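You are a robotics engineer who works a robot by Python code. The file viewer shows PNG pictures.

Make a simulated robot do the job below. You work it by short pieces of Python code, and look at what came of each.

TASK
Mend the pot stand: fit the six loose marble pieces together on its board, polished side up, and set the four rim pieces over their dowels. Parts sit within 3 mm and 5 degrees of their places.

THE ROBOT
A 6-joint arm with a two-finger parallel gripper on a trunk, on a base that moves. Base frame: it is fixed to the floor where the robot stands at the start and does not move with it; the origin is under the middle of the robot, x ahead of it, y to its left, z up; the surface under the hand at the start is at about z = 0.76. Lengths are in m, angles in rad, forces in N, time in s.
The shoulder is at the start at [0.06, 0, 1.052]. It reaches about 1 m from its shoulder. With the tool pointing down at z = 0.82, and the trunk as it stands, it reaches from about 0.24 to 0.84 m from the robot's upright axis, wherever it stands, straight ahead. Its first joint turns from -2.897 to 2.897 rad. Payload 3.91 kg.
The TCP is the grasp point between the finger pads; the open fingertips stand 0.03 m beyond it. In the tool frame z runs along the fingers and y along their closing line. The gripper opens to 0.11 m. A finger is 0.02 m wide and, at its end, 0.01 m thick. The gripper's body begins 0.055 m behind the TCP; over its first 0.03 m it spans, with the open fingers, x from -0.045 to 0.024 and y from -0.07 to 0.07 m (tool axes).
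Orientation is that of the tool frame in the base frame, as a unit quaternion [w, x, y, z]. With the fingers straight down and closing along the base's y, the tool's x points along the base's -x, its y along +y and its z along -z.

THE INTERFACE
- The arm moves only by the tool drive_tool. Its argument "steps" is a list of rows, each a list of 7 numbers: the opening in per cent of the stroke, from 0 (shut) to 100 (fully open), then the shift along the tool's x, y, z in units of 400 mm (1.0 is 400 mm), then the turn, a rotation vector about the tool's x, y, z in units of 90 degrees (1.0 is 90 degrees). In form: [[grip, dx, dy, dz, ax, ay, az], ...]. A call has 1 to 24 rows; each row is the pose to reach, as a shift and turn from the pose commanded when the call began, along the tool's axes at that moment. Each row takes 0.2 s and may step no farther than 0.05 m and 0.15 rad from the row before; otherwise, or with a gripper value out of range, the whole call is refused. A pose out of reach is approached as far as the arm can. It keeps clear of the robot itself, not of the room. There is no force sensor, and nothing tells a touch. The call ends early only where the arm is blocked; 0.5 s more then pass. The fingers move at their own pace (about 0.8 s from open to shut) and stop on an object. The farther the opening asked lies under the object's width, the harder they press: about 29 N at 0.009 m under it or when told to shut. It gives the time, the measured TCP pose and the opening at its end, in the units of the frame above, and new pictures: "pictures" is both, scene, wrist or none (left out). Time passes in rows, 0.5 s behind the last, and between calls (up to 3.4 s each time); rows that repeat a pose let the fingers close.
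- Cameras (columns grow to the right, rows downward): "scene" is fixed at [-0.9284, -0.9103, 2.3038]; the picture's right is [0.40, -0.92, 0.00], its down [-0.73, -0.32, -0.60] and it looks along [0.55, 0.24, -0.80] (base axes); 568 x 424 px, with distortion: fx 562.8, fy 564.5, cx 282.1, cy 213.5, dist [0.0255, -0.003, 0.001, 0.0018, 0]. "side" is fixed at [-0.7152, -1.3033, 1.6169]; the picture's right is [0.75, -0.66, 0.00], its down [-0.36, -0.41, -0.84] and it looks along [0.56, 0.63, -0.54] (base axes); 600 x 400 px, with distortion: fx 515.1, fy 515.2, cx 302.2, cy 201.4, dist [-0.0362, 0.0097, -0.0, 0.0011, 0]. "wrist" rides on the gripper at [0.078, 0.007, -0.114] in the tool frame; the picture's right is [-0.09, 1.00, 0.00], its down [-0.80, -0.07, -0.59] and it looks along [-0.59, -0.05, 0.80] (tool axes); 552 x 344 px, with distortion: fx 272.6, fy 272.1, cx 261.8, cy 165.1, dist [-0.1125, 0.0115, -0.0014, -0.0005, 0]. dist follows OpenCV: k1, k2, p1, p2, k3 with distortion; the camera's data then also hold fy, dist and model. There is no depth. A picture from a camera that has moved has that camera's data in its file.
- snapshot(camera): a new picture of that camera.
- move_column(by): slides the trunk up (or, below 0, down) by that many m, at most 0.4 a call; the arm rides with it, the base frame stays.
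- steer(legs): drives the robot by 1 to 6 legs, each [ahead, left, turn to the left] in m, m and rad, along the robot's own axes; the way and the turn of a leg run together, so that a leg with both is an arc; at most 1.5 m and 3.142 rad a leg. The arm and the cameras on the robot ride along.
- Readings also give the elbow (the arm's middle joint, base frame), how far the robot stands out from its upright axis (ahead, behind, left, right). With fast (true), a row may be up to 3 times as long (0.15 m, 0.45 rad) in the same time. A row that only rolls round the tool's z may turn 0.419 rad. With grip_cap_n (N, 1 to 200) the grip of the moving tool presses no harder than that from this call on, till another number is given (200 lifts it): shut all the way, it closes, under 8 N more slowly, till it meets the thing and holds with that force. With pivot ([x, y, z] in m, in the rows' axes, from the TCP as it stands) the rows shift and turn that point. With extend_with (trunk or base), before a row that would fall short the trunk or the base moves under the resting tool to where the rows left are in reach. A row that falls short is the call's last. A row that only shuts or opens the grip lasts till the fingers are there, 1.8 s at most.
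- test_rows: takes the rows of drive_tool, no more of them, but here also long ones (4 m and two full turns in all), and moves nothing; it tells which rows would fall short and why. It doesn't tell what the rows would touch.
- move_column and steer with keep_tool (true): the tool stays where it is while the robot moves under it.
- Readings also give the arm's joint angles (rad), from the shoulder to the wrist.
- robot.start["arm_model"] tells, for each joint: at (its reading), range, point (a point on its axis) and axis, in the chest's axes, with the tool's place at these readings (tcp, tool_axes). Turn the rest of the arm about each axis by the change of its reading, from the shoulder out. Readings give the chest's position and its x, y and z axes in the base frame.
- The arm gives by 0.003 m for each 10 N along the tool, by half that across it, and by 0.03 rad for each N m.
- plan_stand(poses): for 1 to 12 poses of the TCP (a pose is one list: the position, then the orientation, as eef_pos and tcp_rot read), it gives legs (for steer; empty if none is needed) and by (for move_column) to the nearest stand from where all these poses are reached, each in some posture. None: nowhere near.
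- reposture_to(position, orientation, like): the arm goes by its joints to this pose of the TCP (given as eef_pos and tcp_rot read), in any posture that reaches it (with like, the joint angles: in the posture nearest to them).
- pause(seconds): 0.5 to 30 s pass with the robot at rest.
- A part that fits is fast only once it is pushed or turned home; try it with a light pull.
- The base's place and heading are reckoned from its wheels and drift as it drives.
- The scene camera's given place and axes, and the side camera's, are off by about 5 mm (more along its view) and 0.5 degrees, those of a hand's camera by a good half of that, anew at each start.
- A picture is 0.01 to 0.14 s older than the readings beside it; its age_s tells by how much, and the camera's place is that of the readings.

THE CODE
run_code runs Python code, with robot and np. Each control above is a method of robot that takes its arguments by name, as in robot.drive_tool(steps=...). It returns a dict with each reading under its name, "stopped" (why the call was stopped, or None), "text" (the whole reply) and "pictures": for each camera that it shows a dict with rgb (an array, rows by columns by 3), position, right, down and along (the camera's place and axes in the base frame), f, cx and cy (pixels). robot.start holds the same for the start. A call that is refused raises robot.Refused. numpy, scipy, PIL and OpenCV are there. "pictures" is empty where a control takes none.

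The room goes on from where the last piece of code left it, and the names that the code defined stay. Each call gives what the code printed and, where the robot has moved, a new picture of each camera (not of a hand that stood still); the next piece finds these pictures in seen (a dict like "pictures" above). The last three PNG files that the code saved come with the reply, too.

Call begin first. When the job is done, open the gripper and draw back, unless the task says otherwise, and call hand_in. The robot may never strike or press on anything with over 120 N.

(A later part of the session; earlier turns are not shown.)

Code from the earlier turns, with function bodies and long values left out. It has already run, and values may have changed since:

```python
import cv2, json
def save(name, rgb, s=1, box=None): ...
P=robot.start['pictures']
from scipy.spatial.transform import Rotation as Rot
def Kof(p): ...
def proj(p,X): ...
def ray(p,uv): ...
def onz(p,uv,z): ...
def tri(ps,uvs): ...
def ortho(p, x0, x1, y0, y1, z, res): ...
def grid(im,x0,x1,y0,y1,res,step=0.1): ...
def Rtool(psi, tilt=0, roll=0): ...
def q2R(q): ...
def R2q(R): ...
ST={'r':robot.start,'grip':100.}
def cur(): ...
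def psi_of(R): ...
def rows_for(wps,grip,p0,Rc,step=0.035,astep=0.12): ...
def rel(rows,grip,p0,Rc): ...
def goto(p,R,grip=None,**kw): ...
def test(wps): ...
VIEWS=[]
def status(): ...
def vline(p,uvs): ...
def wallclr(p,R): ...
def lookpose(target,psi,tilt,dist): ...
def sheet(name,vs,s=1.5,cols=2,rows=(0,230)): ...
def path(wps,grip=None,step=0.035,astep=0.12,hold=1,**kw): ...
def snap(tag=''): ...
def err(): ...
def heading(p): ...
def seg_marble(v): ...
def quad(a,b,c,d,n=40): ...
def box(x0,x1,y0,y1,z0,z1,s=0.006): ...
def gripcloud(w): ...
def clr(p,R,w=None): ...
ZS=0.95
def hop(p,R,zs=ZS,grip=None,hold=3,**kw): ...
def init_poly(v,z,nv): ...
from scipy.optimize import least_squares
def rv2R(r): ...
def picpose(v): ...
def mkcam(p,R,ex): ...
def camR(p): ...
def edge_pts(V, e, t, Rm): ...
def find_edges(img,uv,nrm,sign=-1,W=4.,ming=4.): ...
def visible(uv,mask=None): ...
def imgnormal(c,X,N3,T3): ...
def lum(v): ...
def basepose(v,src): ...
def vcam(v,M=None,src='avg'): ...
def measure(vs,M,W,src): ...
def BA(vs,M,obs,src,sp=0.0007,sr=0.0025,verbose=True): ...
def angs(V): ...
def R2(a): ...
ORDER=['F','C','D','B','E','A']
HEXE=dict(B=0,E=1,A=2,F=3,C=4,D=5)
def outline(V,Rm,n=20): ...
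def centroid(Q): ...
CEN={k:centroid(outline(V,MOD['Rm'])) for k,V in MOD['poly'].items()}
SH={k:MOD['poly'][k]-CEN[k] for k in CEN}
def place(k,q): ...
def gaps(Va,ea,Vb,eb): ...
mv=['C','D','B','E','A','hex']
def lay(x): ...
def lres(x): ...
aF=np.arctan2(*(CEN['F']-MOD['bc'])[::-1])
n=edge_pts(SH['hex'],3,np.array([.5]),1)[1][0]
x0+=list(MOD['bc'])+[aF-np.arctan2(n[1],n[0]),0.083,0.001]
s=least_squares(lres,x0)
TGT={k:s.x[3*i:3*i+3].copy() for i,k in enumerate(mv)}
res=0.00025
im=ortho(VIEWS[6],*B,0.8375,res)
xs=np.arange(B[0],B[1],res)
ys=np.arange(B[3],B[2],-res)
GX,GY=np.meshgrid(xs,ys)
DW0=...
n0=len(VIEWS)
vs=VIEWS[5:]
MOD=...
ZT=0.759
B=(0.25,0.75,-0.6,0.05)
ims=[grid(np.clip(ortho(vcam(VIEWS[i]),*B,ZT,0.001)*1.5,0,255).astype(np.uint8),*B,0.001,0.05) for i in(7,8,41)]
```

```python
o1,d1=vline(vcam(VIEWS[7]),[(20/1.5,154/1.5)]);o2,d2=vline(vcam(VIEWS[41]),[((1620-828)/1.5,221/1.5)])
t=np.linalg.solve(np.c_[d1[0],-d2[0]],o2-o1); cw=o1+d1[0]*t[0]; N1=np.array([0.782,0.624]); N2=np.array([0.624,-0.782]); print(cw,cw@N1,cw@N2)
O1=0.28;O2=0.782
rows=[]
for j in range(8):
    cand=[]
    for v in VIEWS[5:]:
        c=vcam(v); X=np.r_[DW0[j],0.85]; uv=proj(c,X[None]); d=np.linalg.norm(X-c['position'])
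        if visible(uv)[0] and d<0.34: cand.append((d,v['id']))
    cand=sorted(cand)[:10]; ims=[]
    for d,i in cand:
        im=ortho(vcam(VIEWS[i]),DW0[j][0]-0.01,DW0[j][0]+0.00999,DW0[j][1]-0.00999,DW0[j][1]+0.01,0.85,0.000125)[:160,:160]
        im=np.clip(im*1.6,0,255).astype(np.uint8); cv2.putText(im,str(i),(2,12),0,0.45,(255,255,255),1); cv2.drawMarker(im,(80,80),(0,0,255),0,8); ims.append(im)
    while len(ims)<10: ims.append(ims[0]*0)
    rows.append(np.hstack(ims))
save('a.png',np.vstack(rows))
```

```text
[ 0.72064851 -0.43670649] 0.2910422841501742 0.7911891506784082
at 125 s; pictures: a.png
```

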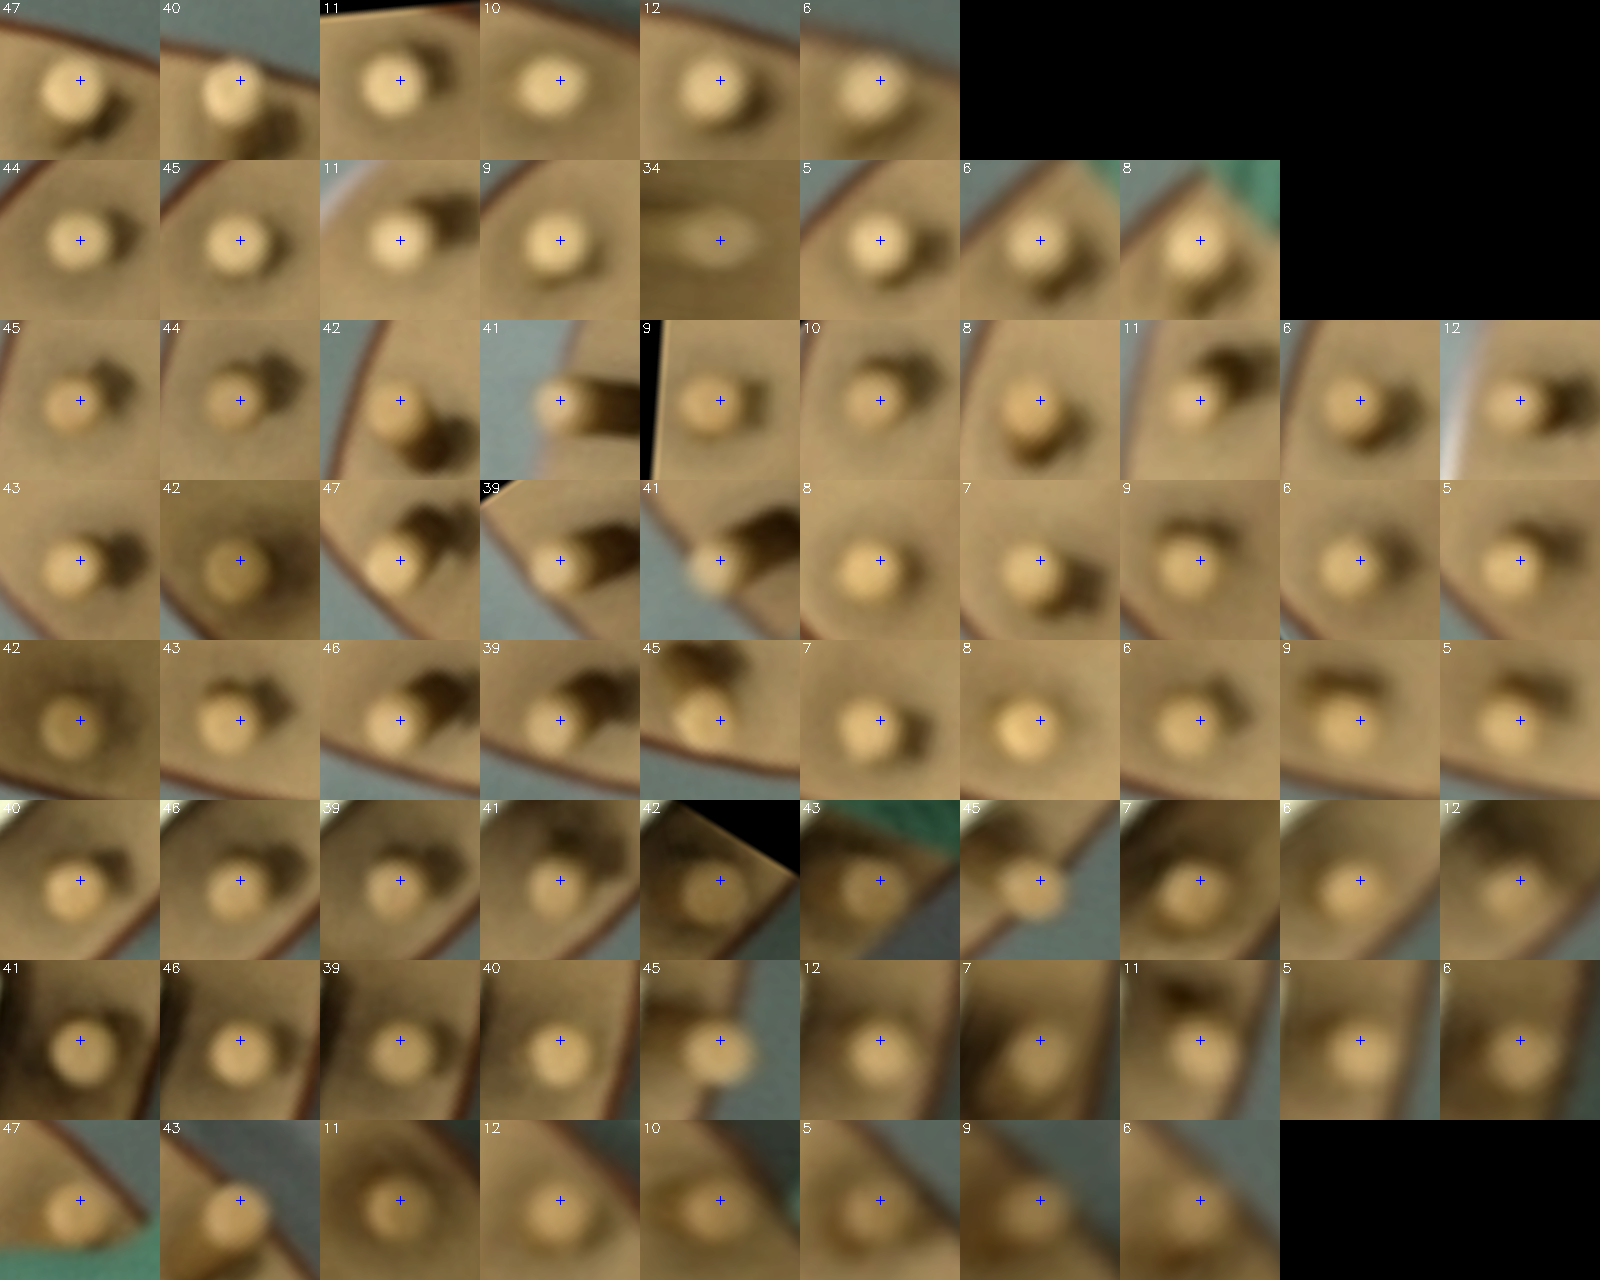

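```python
def circ_obs(c,img,X,r,sign,W,ming=2.,mask=None,nn=20):
    t=np.arange(nn)*2*np.pi/nn; N3=np.c_[np.cos(t),np.sin(t),0*t]
    uv,n=imgnormal(c,X+r*N3,N3,np.c_[-np.sin(t),np.cos(t),0*t]); ok=visible(uv,mask)
    m,ok2,g=find_edges(img,uv,n,sign,W,ming); ok&=ok2
    return N3[ok],m[ok],n[ok]
def fit_circles(C0,z,r,views,sign,chan=0,dmax=0.3,fixz=False,cosmin=0.8):
    x=np.r_[np.ravel(C0),z,r]; cams={v['id']:vcam(v) for v in views}; z0=z
    for W in(2.5,1.8,1.5):
        ob=[]
        for j in range(len(C0)):
            X=np.r_[x[2*j:2*j+2],x[-2]]
            for v in views:
                c=cams[v['id']]; d=np.linalg.norm(X-c['position'])
                if d>dmax or (c['position'][2]-X[2])/d<cosmin or not visible(proj(c,X[None]))[0]: continue
                o=circ_obs(c,v['rgb'][...,chan].astype(np.float32),X,x[-1],sign,W)
                if len(o[0])>8: ob.append((j,v['id'])+o)
        f=lambda x: np.concatenate([np.sum((proj(cams[i],np.r_[x[2*j:2*j+2],x[-2]]+x[-1]*N3)-m)*n,1) for j,i,N3,m,n in ob]+[[(x[-2]-z0)*(1e5 if fixz else 0)]])
        s=least_squares(f,x,loss='soft_l1',f_scale=0.3,x_scale=0.001); x=s.x
    print('views',[(j,i) for j,i,*_ in ob],'med',np.median(np.abs(s.fun)).round(3))
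    return x[:-2].reshape(-1,2),x[-2],x[-1]
DW,zD,rD=fit_circles(DW0+[-0.0005,-0.001],0.85,0.0038,VIEWS[5:],-1,dmax=0.33,cosmin=0.7)
print(zD,rD); print(np.round(DW,4))
print(np.round(np.degrees(np.arctan2(*(DW-MOD['bc']).T[::-1])),2),np.round(np.linalg.norm(DW-MOD['bc'],axis=1),4))
print(np.round(np.linalg.norm(DW-np.roll(DW,-1,0),axis=1)*1000,1))
RC=dict(r1=((0.085,-0.275),34,35),r2=((-0.062,-0.425),33,32),r3=((0.295,-0.655),13,14),r4=((0.075,-0.805),21,13))
rows=[]
for k,(c,i,j) in RC.items():
    B=(c[0]-0.09,c[0]+0.0899,c[1]-0.0699,c[1]+0.07)
    rows.append(np.hstack([grid(np.clip(ortho(vcam(VIEWS[n]),*B,0.773,0.0004)*1.6,0,255).astype(np.uint8),*B,0.0004,0.04) for n in(i,j)]))
save('a.png',np.vstack([np.hstack(rows[:2]),np.hstack(rows[2:])]))
```

```text
views [(0, 10), (0, 11), (0, 12), (0, 40), (0, 47), (1, 5), (1, 6), (1, 8), (1, 9), (1, 11), (1, 44), (1, 45), (2, 6), (2, 8), (2, 9), (2, 10), (2, 11), (2, 12), (2, 16), (2, 41), (2, 42), (2, 44), (2, 45), (3, 5), (3, 6), (3, 7), (3, 8), (3, 9), (3, 10), (3, 12), (3, 39), (3, 41), (3, 42), (3, 43), (3, 47), (4, 5), (4, 6), (4, 7), (4, 8), (4, 9), (4, 10), (4, 12), (4, 39), (4, 42), (4, 43), (4, 45), (4, 46), (5, 5), (5, 6), (5, 7), (5, 8), (5, 12), (5, 39), (5, 40), (5, 41), (5, 42), (5, 43), (5, 45), (5, 46), (6, 5), (6, 6), (6, 7), (6, 11), (6, 12), (6, 39), (6, 40), (6, 41), (6, 45), (6, 46), (7, 5), (7, 10), (7, 11), (7, 12), (7, 43)] med 0.248
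0.8489289882116778 0.0033469467146248545
[[ 0.4221 -0.2403]
 [ 0.3282 -0.2636]
 [ 0.3024 -0.3066]
 [ 0.3257 -0.4002]
 [ 0.3685 -0.426 ]
 [ 0.4624 -0.4024]
 [ 0.4884 -0.3598]
 [ 0.4649 -0.2658]]
[  74.23  134.35  164.25 -136.23 -106.4   -46.25  -16.17   44.24] [0.0963 0.0969 0.0972 0.0972 0.097  0.0961 0.0962 0.0963]
[96.8 50.1 96.5 50.  96.8 49.9 96.9 49.8]
at 125 s; pictures: a.png
```

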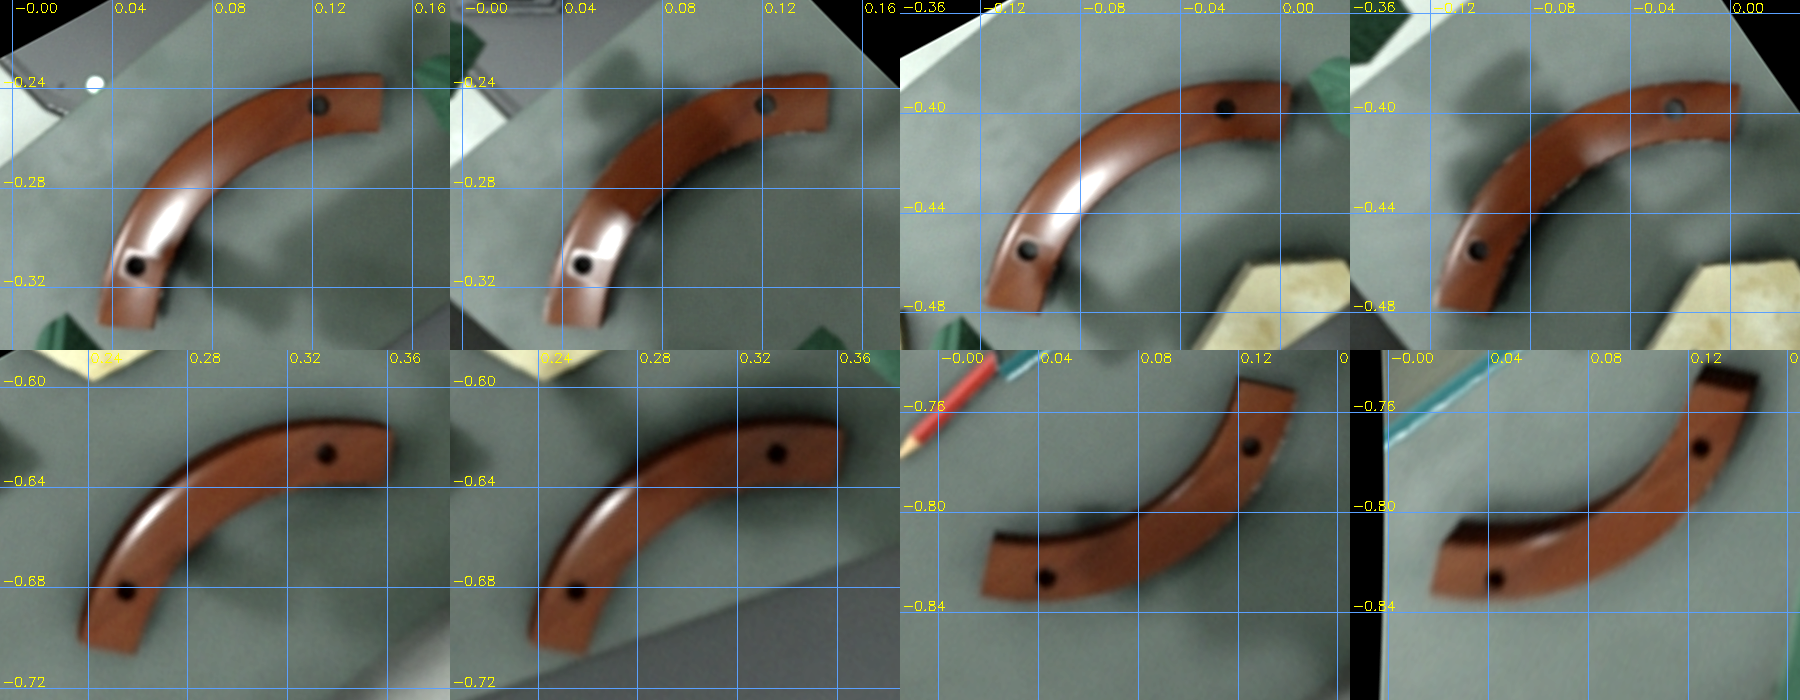

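```python
H0=np.array([(0.1225,-0.247),(0.049,-0.311),(-0.0225,-0.398),(-0.101,-0.455),(0.3355,-0.627),(0.255,-0.6815),(0.043,-0.8265),(0.125,-0.774)])
HO,zH,rH=fit_circles(H0,0.773,0.004,VIEWS[5:],+1,dmax=0.40,cosmin=0.6)
print(zH,rH,np.round(HO,4)); print(np.linalg.norm(HO[::2]-HO[1::2],axis=1))
def rimpose(h):
    # holes in CCW order -> centre of curvature, heading of the middle
    d=h[1]-h[0]; L=np.linalg.norm(d); n=np.array([d[1],-d[0]])/L
    return h.mean(0)-n*0.0967*np.cos(np.pi/6), np.arctan2(n[1],n[0])
RIM={k:rimpose(HO[2*i:2*i+2]) for i,k in enumerate(['r1','r2','r3','r4'])}; print(RIM)
def redness(v):
    r=v['rgb'].astype(np.float32); return r[...,0]-0.5*(r[...,1]+r[...,2])
ims=[]
for k,i in [('r1',34),('r1',35),('r2',33),('r2',32),('r3',13),('r4',21)]:
    c,a=RIM[k]; th=a+np.radians(np.arange(-50,50,0.125)); rr=np.arange(0.115,0.075,-0.0002)
    TH,RR=np.meshgrid(th,rr); uv=proj(vcam(VIEWS[i]),np.dstack([c[0]+RR*np.cos(TH),c[1]+RR*np.sin(TH),0*RR+zH])).astype(np.float32)
    im=np.clip(cv2.remap(VIEWS[i]['rgb'],uv[...,0],uv[...,1],cv2.INTER_CUBIC)*1.7,0,255).astype(np.uint8)[:200]
    for r_ in(0.084,0.107): im[int(round((0.115-r_)/0.0002)),::4]=(0,255,255)
    for t_ in(-45,45): im[::4,int((t_+50)*8)]=(0,255,255)
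    ims.append(im)
save('a.png',np.vstack([np.hstack(ims[i:i+2]) for i in(0,2,4)]))
```

```text
views [(0, 15), (0, 31), (0, 33), (0, 34), (0, 35), (0, 42), (1, 15), (1, 16), (1, 33), (1, 34), (1, 35), (2, 15), (2, 16), (2, 17), (2, 27), (2, 29), (2, 30), (2, 32), (2, 33), (2, 34), (3, 16), (3, 17), (3, 18), (3, 27), (3, 28), (3, 29), (3, 30), (3, 32), (3, 33), (3, 34), (4, 13), (4, 14), (4, 36), (4, 37), (5, 13), (5, 14), (5, 21), (5, 38), (6, 21), (6, 23), (7, 13), (7, 21), (7, 22)] med 0.216
0.773641506430825 0.0038798894556502615 [[ 0.1217 -0.2474]
 [ 0.0488 -0.3113]
 [-0.0223 -0.3985]
 [-0.1012 -0.455 ]
 [ 0.3353 -0.6262]
 [ 0.2552 -0.6809]
 [ 0.0437 -0.8261]
 [ 0.1253 -0.7734]]
[0.09692421 0.09696737 0.09699032 0.09705816]
{'r1': (array([ 0.14049499, -0.34231359]), np.float64(2.2912258414512325)), 'r2': (array([-0.01296677, -0.49483402]), np.float64(2.192544697470659)), 'r3': (array([ 0.34249756, -0.72271012]), np.float64(2.1698235817943106)), 'r4': (array([ 0.03908279, -0.72940584]), np.float64(-0.9973599012600539))}
at 125 s; pictures: a.png
```

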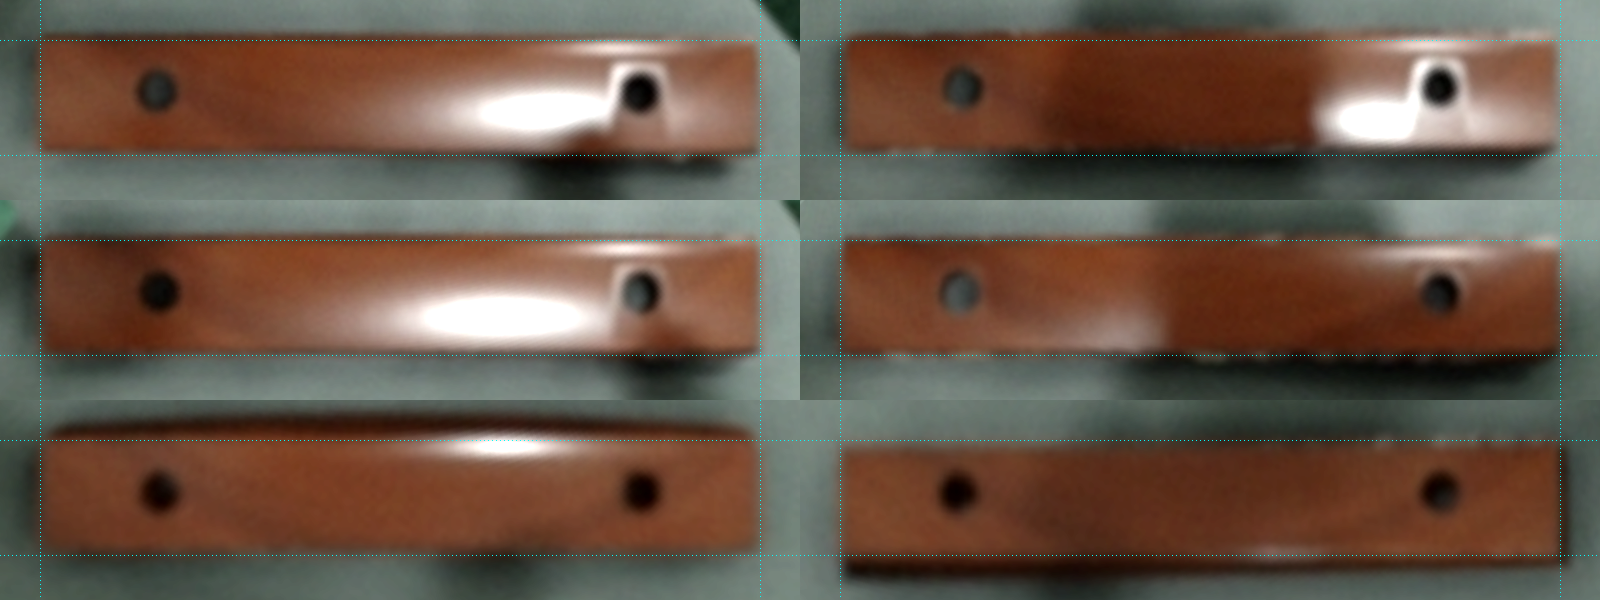

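```python
DANG=np.radians(np.array([75,135,165,225,255,315,345,45])-1.0); RD=0.0969
DWm=MOD['bc']+RD*np.c_[np.cos(DANG),np.sin(DANG)]
CEN={k:centroid(outline(V,MOD['Rm'])) for k,V in MOD['poly'].items()}
SH={k:MOD['poly'][k]-CEN[k] for k in CEN}
s=least_squares(lres,np.r_[np.concatenate([TGT[k] for k in mv]),0.083,0.0007]); print(s.x[-2:])
TGT={k:s.x[3*i:3*i+3].copy() for i,k in enumerate(mv)}; TGT['F']=np.r_[CEN['F'],0]
for k in mv[:5]:
    V=place(k,TGT[k]); n=-edge_pts(V,2,np.array([.5]),1)[1][0]; t=np.array([-n[1],n[0]])
    f=lambda X:np.round(np.c_[(X-MOD['bc'])@n,(X-MOD['bc'])@t]*1000,1).tolist()
    print(k,'alpha %.1f'%np.degrees(np.arctan2(n[1],n[0])),'inner',f(V[2:]),'cen',f(TGT[k][None,:2]),'dowels',[d for d in f(DWm) if d[0]>80])
goto([0.33,-0.40,0.97],Rtool(-50,0),grip=100)
def grip(g,**kw):
    ST['grip']=g; r=robot.drive_tool(steps=[[float(g),0,0,0,0,0,0]]*2,**kw); ST['r']=r
    if r['stopped']: print(r['text'])
    return r['gripper_width']
ims=[]
for g in(50,0):
    w=grip(g,grip_cap_n=20); v=snap('fing'); print(w)
    c=mkcam(np.zeros(3),np.eye(3),MOD['ex']); im=cv2.resize(np.clip(v['rgb']*1.7,0,255).astype(np.uint8),None,fx=5,fy=5,interpolation=cv2.INTER_CUBIC)
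    for sg in(1,-1):
        for X in [(0.01,w/2,0.03),(-0.01,w/2,0.03),(0.01,w/2+0.01,0.03),(0.01,w/2,0.0),(0.01,w/2+0.01,0.0)]:
            u=proj(c,np.array([[X[0],X[1]*sg,X[2]]]))[0]; cv2.drawMarker(im,(int((u[0]+.5)*5),int((u[1]+.5)*5)),(255,0,0),0,9)
    ims.append(im[450:1050,800:1850])
save('a.png',np.vstack(ims))
```

```text
[0.08334138 0.00071637]
C alpha 12.4 inner [[27.4, 18.0], [27.4, -11.7]] cen [[57.9, 4.5]] dowels [[85.2, -46.1], [82.6, 50.7]]
D alpha 69.0 inner [[31.1, 22.6], [31.1, -12.5]] cen [[58.8, 6.2]] dowels [[96.5, 8.5], [87.8, -40.9]]
B alpha 139.0 inner [[32.5, 15.7], [32.5, -21.0]] cen [[59.4, -4.3]] dowels [[96.5, -8.5], [87.8, 40.9]]
E alpha -163.2 inner [[30.7, 14.7], [30.7, -18.3]] cen [[59.0, -1.8]] dowels [[81.4, -52.5], [86.2, 44.2]]
A alpha -97.0 inner [[26.2, 12.2], [26.2, -21.4]] cen [[56.9, -5.3]] dowels [[95.7, -15.2]]
0.0545
0.0001
at 133 s; pictures: scene, wrist, side, a.png
```

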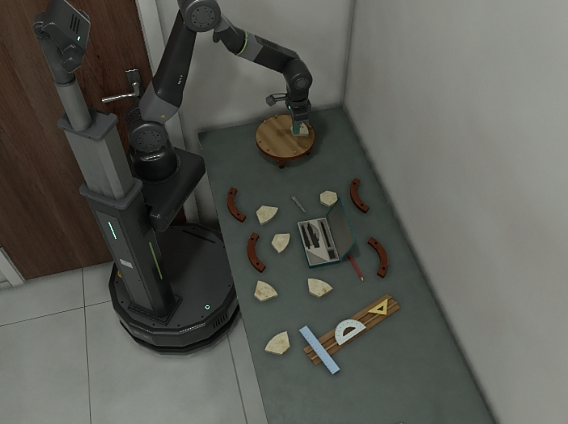

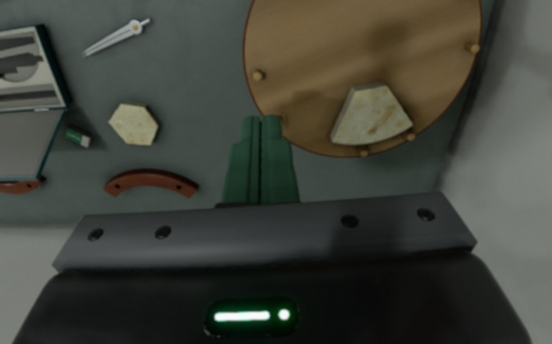

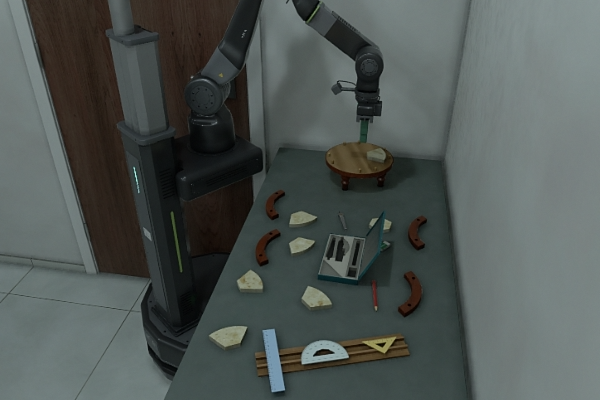

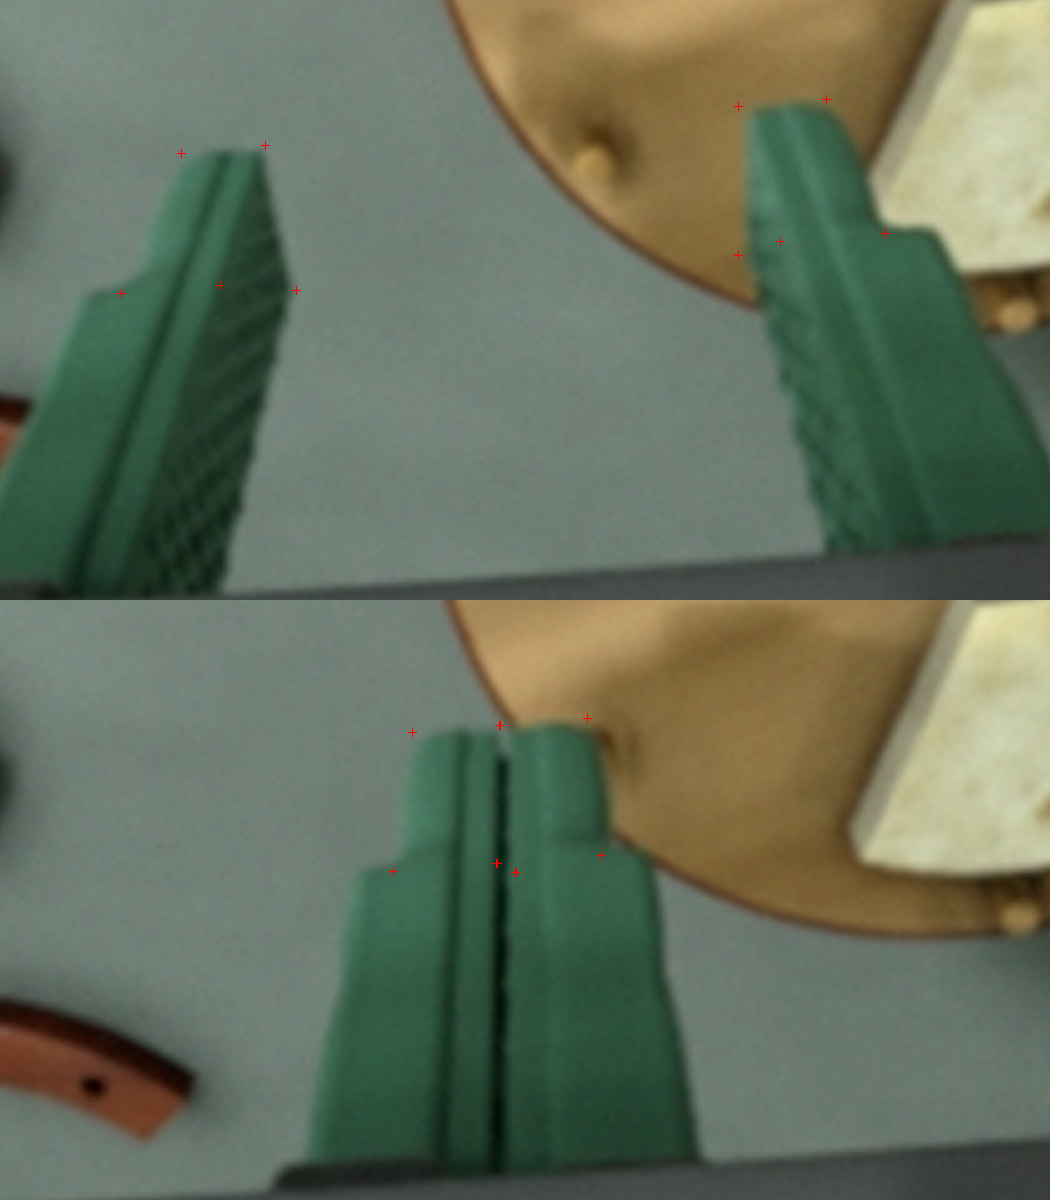

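```python
CAMT=mkcam(np.zeros(3),np.eye(3),MOD['ex'])
BODYM=np.zeros((344,552),np.uint8); cv2.fillPoly(BODYM,[np.array([(70,209),(450,185),(475,205),(552,330),(552,344),(0,344),(45,255)])],1)
def hullmask(m,uv):
    cv2.fillConvexPoly(m,cv2.convexHull(np.round(uv).astype(np.int32)),1)
def gmask(w,dil=3):
    m=BODYM.copy(); h=w/2
    for sg in(1,-1):
        for (t,z0,z1) in((0.010,0.0,0.030),(0.016,-0.055,0.006)):
            hullmask(m,proj(CAMT,np.array([[x,sg*y,z] for x in(-0.0102,0.0102) for y in(h,h+t) for z in(z0,z1)])))
    return cv2.dilate(m,cv2.getStructuringElement(cv2.MORPH_ELLIPSE,(2*dil+1,2*dil+1)))
TH=0.0122
def prismmask(c,V,z,dil=3,th=TH):
    o=outline(V,MOD['Rm']); m=np.zeros((344,552),np.uint8)
    uv=proj(c,np.vstack([np.c_[o,np.full(len(o),z)],np.c_[o,np.full(len(o),z-th)]]))
    if (uv<-900).any(): return m
    hullmask(m,uv); return cv2.dilate(m,cv2.getStructuringElement(cv2.MORPH_ELLIPSE,(2*dil+1,2*dil+1)))
def piece_obs(c,img,k,q,z,mask,W,others=(),anyside=False):
    V=place(k,q); ob=[]
    for e in range(len(V)):
        t=np.linspace(0.06,0.94,26 if (e==0 and len(V)==4) else 14); X,N=edge_pts(V,e,t,MOD['Rm'])
        X3=np.c_[X,np.full(len(X),z)]; N3=np.c_[N,np.zeros(len(X))]; T3=np.c_[-N[:,1],N[:,0],np.zeros(len(X))]
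        uv,n=imgnormal(c,X3,N3,T3); side=np.sum((proj(c,X3-[0,0,TH])-uv)*n,1)
        ok=visible(uv,mask)
        if not anyside: ok&=((side<0.5)|(side>4))
        for o in others: ok&=np.array([cv2.pointPolygonTest(o,(float(x[0])*1000,float(x[1])*1000),True)<-3.0 for x in X])
        if ok.sum()<2: continue
        m,ok2,g=find_edges(img,uv,n,-1,W,5.); ok&=ok2
        if ok.sum()>=2: ob.append((k,e,t[ok],m[ok],n[ok]))
    return ob
def piece_res(c,ob,q,z):
    k,e,t,m,n=ob; X=edge_pts(place(k,q),e,t,MOD['Rm'])[0]
    return np.sum((proj(c,np.c_[X,np.full(len(X),z)])-m)*n,1)+MOD['bias']
def overlay(c,rgb,items,s=4,box=(130,10,400,200),gain=1.4,pts=()):
    im=cv2.resize(np.clip(rgb*gain,0,255).astype(np.uint8),None,fx=s,fy=s,interpolation=cv2.INTER_CUBIC)
    for X,col in items:
        for u in proj(c,X): 
            if u[0]>-900: cv2.circle(im,(int(round((u[0]+.5)*s-.5)),int(round((u[1]+.5)*s-.5))),1,col,-1)
    for u in pts: cv2.circle(im,(int(round((u[0]+.5)*s-.5)),int(round((u[1]+.5)*s-.5))),1,(0,0,255),-1)
    return im[box[1]*s:box[3]*s,box[0]*s:box[2]*s]
def dots(k,q,z,n=9):
    V=place(k,q); X=np.vstack([edge_pts(V,e,np.linspace(0,1,n),MOD['Rm'])[0] for e in range(len(V))]); return np.c_[X,np.full(len(X),z)]
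def fit_piece(c,v,k,q,z,Ws=(6,3,2),mask=None,others=(),show=None):
    img=lum(v); mask=gmask(v['w']) if mask is None else mask; q=np.array(q,float)
    for W in Ws:
        ob=piece_obs(c,img,k,q,z,mask,W,others); q0=q.copy()
        s=least_squares(lambda q:np.concatenate([piece_res(c,o,q,z) for o in ob]+[(q-q0)*[30,30,1]]),q,loss='cauchy',f_scale=0.3 if W<4 else 1,x_scale=[1e-3,1e-3,1e-2]); q=s.x
    print(' fit',k,'edges',[(o[1],len(o[2])) for o in ob],'med %.2f'%np.median(np.abs(s.fun)),'q',np.round(q[:2]*1000,2),'%.2f'%np.degrees(q[2]))
    if show: save(show,overlay(c,v['rgb'],[(dots(k,q,z),(255,0,0))],pts=np.vstack([o[3] for o in ob])))
    return q
OFF={'p':np.array([0,-0.0002,-0.0012]),'r':np.array([-0.003,-0.001,0.])}
def cmdof(p,R): return np.asarray(p,float)+OFF['p'], rv2R(OFF['r'])@R
def est(v):
    p,R=basepose(v,'avg'); d=MOD['dp'].get(v['id'],np.zeros(6)); return p+d[:3],rv2R(d[3:])@R
def learn(v,g=0.7):
    p,R=est(v); OFF['p']+=g*((v['cp']-p)-OFF['p']); OFF['r']+=g*(Rot.from_matrix(v['cR']@R.T).as_rotvec()-OFF['r'])
def report(v,p,R):
    pe,Re=est(v); print(' view',v['id'],'est-want mm',np.round((pe-p)*1000,2),'mrad',np.round(Rot.from_matrix(Re@R.T).as_rotvec()*1000,1),'w',v['w'])
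def tmove(p,R,step=0.035,astep=0.12,hold=2,g=0.7,tag='',**kw):
    goto(*cmdof(p,R),step=step,astep=astep,hold=hold,**kw); v=snap(tag); report(v,np.asarray(p),R)
    if g: learn(v,g)
    return v
def thop(p,R,zs=ZS,grip=None,tag='',**kw):
    hop(*cmdof(p,R),zs=zs,grip=grip,**kw); v=snap(tag); report(v,np.asarray(p),R); learn(v); return v
LAT=dict(C=0.003,D=-0.0062,B=0.0058,E=-0.0018,A=0.0005)
PSIP=dict(C=-77.6,D=-21.,B=-131.,E=-73.2,A=-7.)
GR={}
for k in LAT:
    V=place(k,TGT[k]); n=-edge_pts(V,2,np.array([.5]),1)[1][0]; t=np.array([-n[1],n[0]]); a=(V[2]-MOD['bc'])@n
    g=MOD['bc']+n*(a+0.0833)/2+t*LAT[k]; al=np.degrees(np.arctan2(n[1],n[0]))
    psi=min([al+90,al-90,al-270,al+270],key=lambda x:abs(x-PSIP[k]))
    # piece pose in the hand (frame of psi=0)
    qh=np.r_[R2(-np.radians(psi))@(TGT[k][:2]-g),TGT[k][2]-np.radians(psi)]
    GR[k]=dict(qh=qh,w=0.0833-a,n=n,psi=psi)
def tool_for(q,qh,z,near):
    psi=np.degrees(q[2]-qh[2]); psi=(psi-near+180)%360-180+near
    return np.r_[q[:2]-R2(np.radians(psi))@qh[:2],z],Rtool(psi),psi
LOC={k:np.r_[CEN[k],0] for k in mv}
ZG=MOD['zT']-0.0098+0.03
for k in GR:
    p,R,psi=tool_for(LOC[k],GR[k]['qh'],ZG,heading(LOC[k])); print(k,np.round(p,4),round(psi,1),round(GR[k]['w'],4),clr(p,R,GR[k]['w']+0.014),test([(p,R)])[:60])
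k='A'; p,R,psi=tool_for(LOC[k],GR[k]['qh'],ZG+0.03,heading(LOC[k]))
v=thop(p,R,grip=(GR[k]['w']+0.016)/0.0011)
LOC[k]=fit_piece(vcam(v),v,k,LOC[k],MOD['zT'],show='a.png'); print(CEN[k])
```

```text
C [-0.1828 -0.5161  0.7919] -109.0 0.0559 {'case': np.float64(0.112), 'zmin': np.float64(0.762), 'wall': (0.638, 0.405)} every row is in reach
D [-0.1028 -0.6748  0.7919] -96.2 0.0522 {'case': np.float64(0.041), 'zmin': np.float64(0.762), 'wall': (0.683, 0.234)} every row is in reach
B [ 0.0178 -0.4855  0.7919] 3.7 0.0508 {'case': np.float64(0.02), 'zmin': np.float64(0.762), 'wall': (0.489, 0.304)} every row is in reach
E [-0.3195 -0.6277  0.7919] -202.3 0.0526 {'case': np.float64(0.208), 'zmin': np.float64(0.762), 'wall': (0.841, 0.382)} every row is in reach
A [ 0.099  -0.3944  0.7919] -13.4 0.0571 {'case': np.float64(0.066), 'zmin': np.float64(0.762), 'wall': (0.362, 0.33)} every row is in reach
 view 50 est-want mm [1.07 0.33 0.69] mrad [-0.  -0.2  0.1] w 0.0732
 fit A edges [] med 0.00 q [  92.78 -395.11] 0.00
Traceback (most recent call last):
  File "code24", line 84, in <module>
    LOC[k]=fit_piece(vcam(v),v,k,LOC[k],MOD['zT'],show='a.png'); print(CEN[k])
           ~~~~~~~~~^^^^^^^^^^^^^^^^^^^^^^^^^^^^^^^^^^^^^^^^^^^
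  File "code24", line 49, in fit_piece
    if show: save(show,overlay(c,v['rgb'],[(dots(k,q,z),(255,0,0))],pts=np.vstack([o[3] for o in ob])))
                                                                        ~~~~~~~~~^^^^^^^^^^^^^^^^^^^^
ValueError: need at least one array to concatenate
at 136 s; pictures: scene, wrist, side
```

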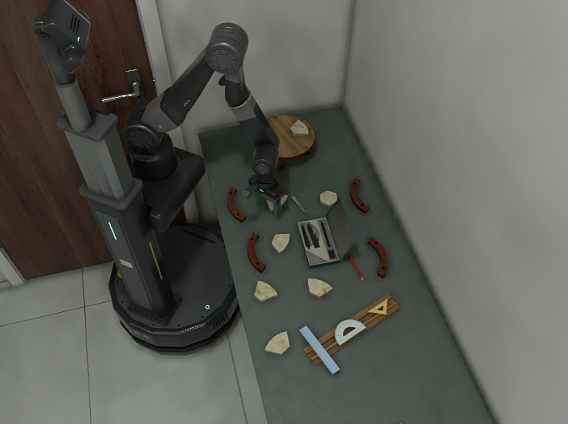

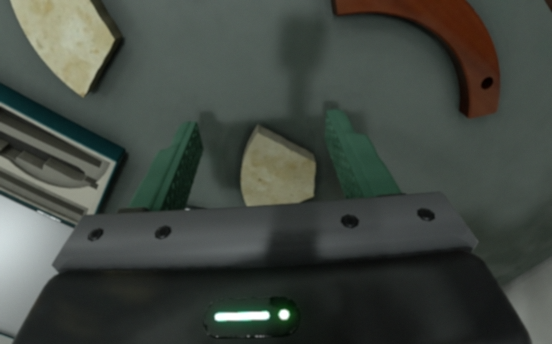

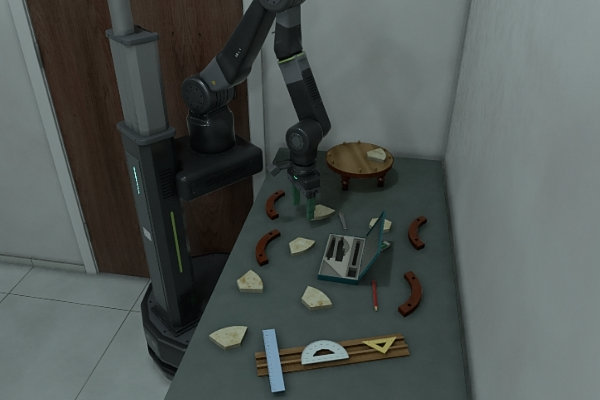

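```python
status(); print(ST['cmd'][0], ST['r']['text'])
save('a.png',np.hstack([np.clip(x['side']['rgb'][120:290,230:420]*1.6,0,255) for x in(P,seen)]),4)
save('b.png',np.hstack([np.clip(x['scene']['rgb'][130:280,200:380]*1.6,0,255) for x in(P,seen)]),4)
B=(-0.02,0.22,-0.5,-0.28)
save('c.png',np.hstack([grid(ortho(vcam(VIEWS[i]),*B,MOD['zT'],0.0004),*B,0.0004,0.04) for i in(31,50)]))
```

```text
tcp [ 0.0997 -0.394   0.823 ] psi -13.44 z-axis [ 0.  0. -1.] w 0.0732 q [1.304, 0.838, 0.0, 1.876, 0.002, 0.426, -1.072] chest [-0.0005, -0.0018, 1.0513]
[ 0.09895106 -0.39458797  0.82070767] clock: 136.4
eef_pos: [0.0997, -0.394, 0.823]
tcp_rot: [0.0, 0.117, 0.993, 0.0]
gripper_width: 0.0732
joint angles: [1.304, 0.838, 0.0, 1.876, 0.002, 0.426, -1.072]
elbow: [0.1355, -0.2764, 1.3746]
joints allow a turn about the tool's z of: [4.014, -1.92]
trunk travel left (down, up): [-0.467, 0.073]
robot x, y, heading: [0.0005, 0.0003, -0.002]
stands out: [0.28, 0.28, 0.28, 0.455]
chest position: [-0.0005, -0.0018, 1.0513]
chest axes: [[1.0, 0.0, 0.0001], [0.0, 1.0, 0.0017], [-0.0001, -0.0017, 1.0]]
at 136 s; pictures: a.png, b.png, c.png
```

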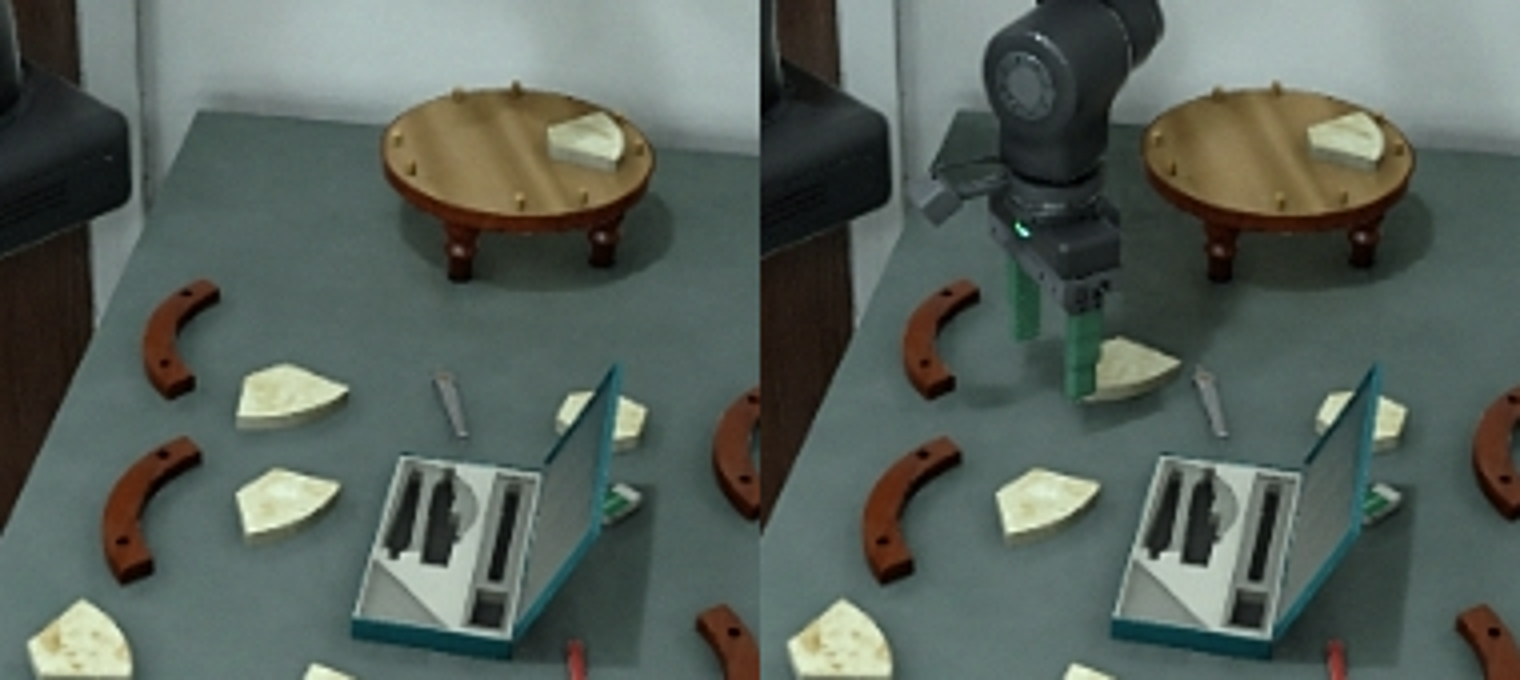

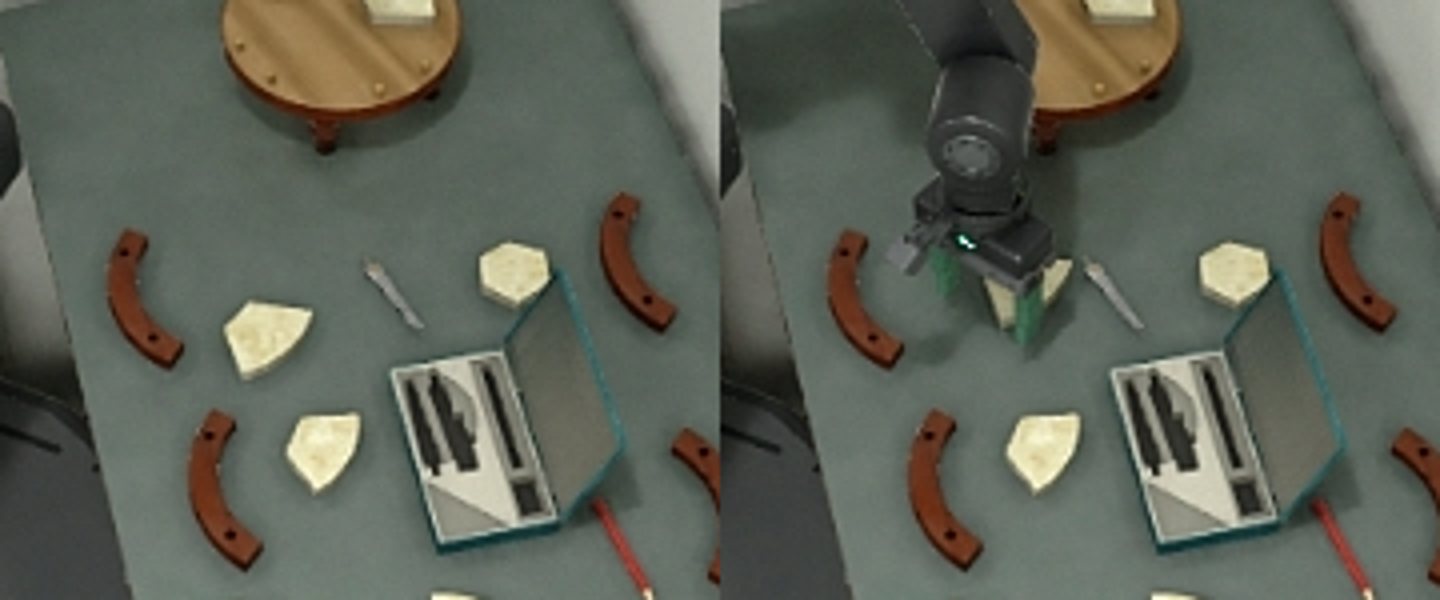

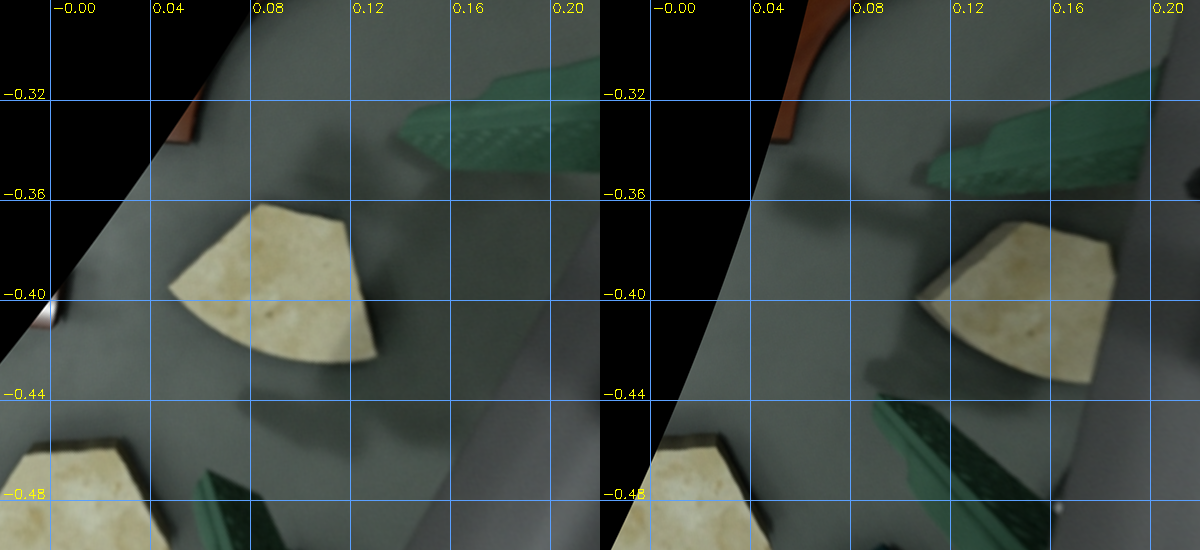

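```python
k='A'; LOC[k]=np.r_[CEN[k]+[0.063,-0.008],0]
p,R,psi=tool_for(LOC[k],GR[k]['qh'],ZG+0.05,heading(LOC[k])); print(clr(p,R))
v=thop(p,R,zs=0.87)
LOC[k]=fit_piece(vcam(v),v,k,LOC[k],MOD['zT'],Ws=(9,6,3,2),show='a.png')
```

```text
{'case': np.float64(0.086), 'zmin': np.float64(0.812), 'wall': (0.318, 0.285)}
 view 51 est-want mm [ 0.28 -0.35  0.86] mrad [0.1 0.2 0.3] w 0.0732
 fit A edges [(0, 26), (1, 14), (2, 14)] med 0.07 q [ 156.83 -404.04] -1.93
at 138 s; pictures: scene, wrist, side, a.png
```

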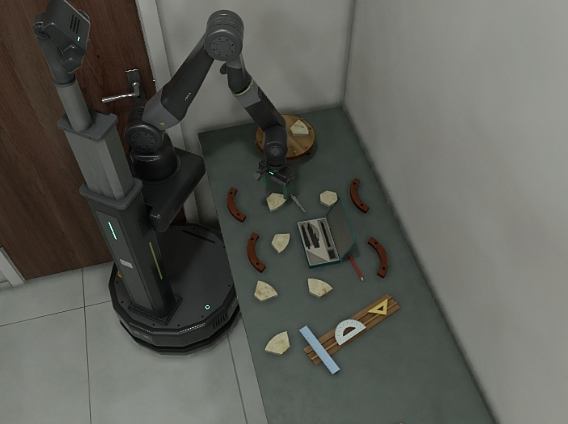

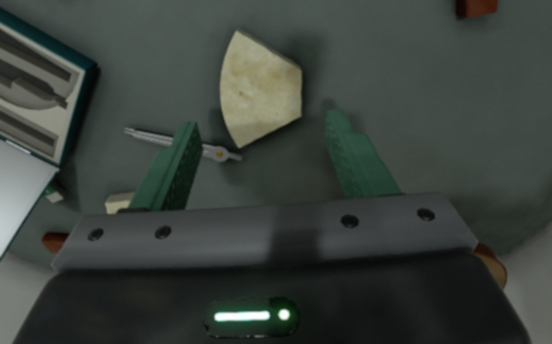

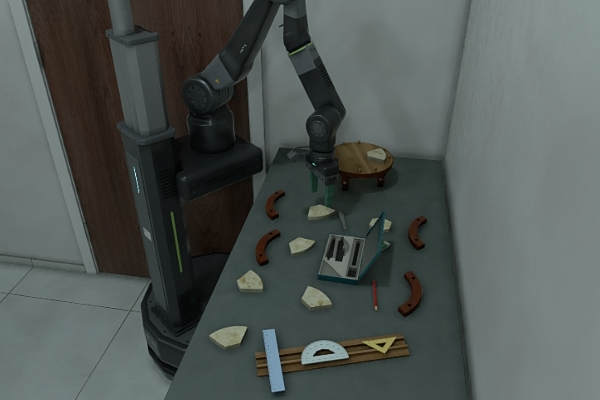

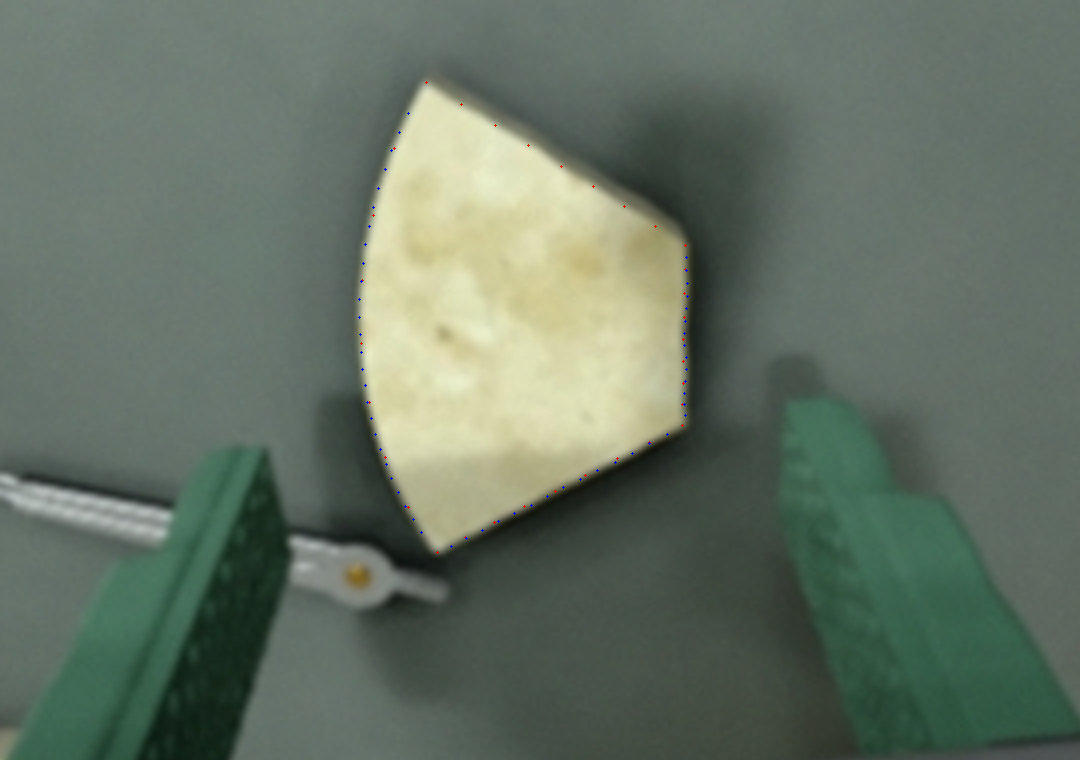

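```python
print(np.round(onz(vcam(v),[(219,154),(190,145),(160,138)],0.765),3))
def pick_wedge(k,near=None):
    near=heading(LOC[k]) if near is None else near
    for dz in(0.018,0.0):
        p,R,psi=tool_for(LOC[k],GR[k]['qh'],ZG+dz,near)
        v=tmove(p,R,step=0.012); q=fit_piece(vcam(v),v,k,LOC[k],MOD['zT'],show='a.png')
        assert np.linalg.norm(q[:2]-LOC[k][:2])<0.002; LOC[k]=q
    p,R,psi=tool_for(LOC[k],GR[k]['qh'],ZG,near); pe,Re=est(v)
    if np.linalg.norm(p-pe)>0.0007: v=tmove(p,R,step=0.012)
    w=grip(0,grip_cap_n=20); print('width',w,'expected',GR[k]['w'])
    return snap('held')
def inhand(v,k,qh,zt,show='b.png',others=()):
    c=mkcam(np.zeros(3),Rtool(0),MOD['ex']); return fit_piece(c,v,k,qh,zt,show=show,others=others)
v=pick_wedge('A'); HZ=MOD['zT']-est(v)[0][2]; print('top below TCP',HZ)
print('planned',np.round(GR['A']['qh'][:2]*1000,2),np.degrees(GR['A']['qh'][2]))
QH=inhand(v,'A',GR['A']['qh'],HZ)
```

```text
[[ 0.198 -0.453  0.765]
 [ 0.182 -0.472  0.765]
 [ 0.168 -0.492  0.765]]
 view 52 est-want mm [-1.   -0.05 -0.7 ] mrad [-2.4 -2.6  2.9] w 0.0732
 fit A edges [(0, 26), (1, 14), (2, 14), (3, 14)] med 0.11 q [ 157.18 -403.4 ] -1.82
 view 53 est-want mm [ 0.32 -1.02 -0.91] mrad [-1.9 -3.3  0.9] w 0.0732
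 fit A edges [(0, 26), (1, 14), (2, 14), (3, 14)] med 0.20 q [ 157.21 -403.89] -1.88
 view 54 est-want mm [-0.24  0.24  0.48] mrad [ 1.4  4.5 -3.9] w 0.0732
width 0.0566 expected 0.05710924685751853
top below TCP -0.019830712451472166
planned [-5.83 -2.14] 373.44022270717824
 fit A edges [(0, 17), (1, 14), (2, 2), (3, 14)] med 0.12 q [-5.96 -1.93] 373.89
at 143 s; pictures: scene, wrist, side, a.png, b.png
```

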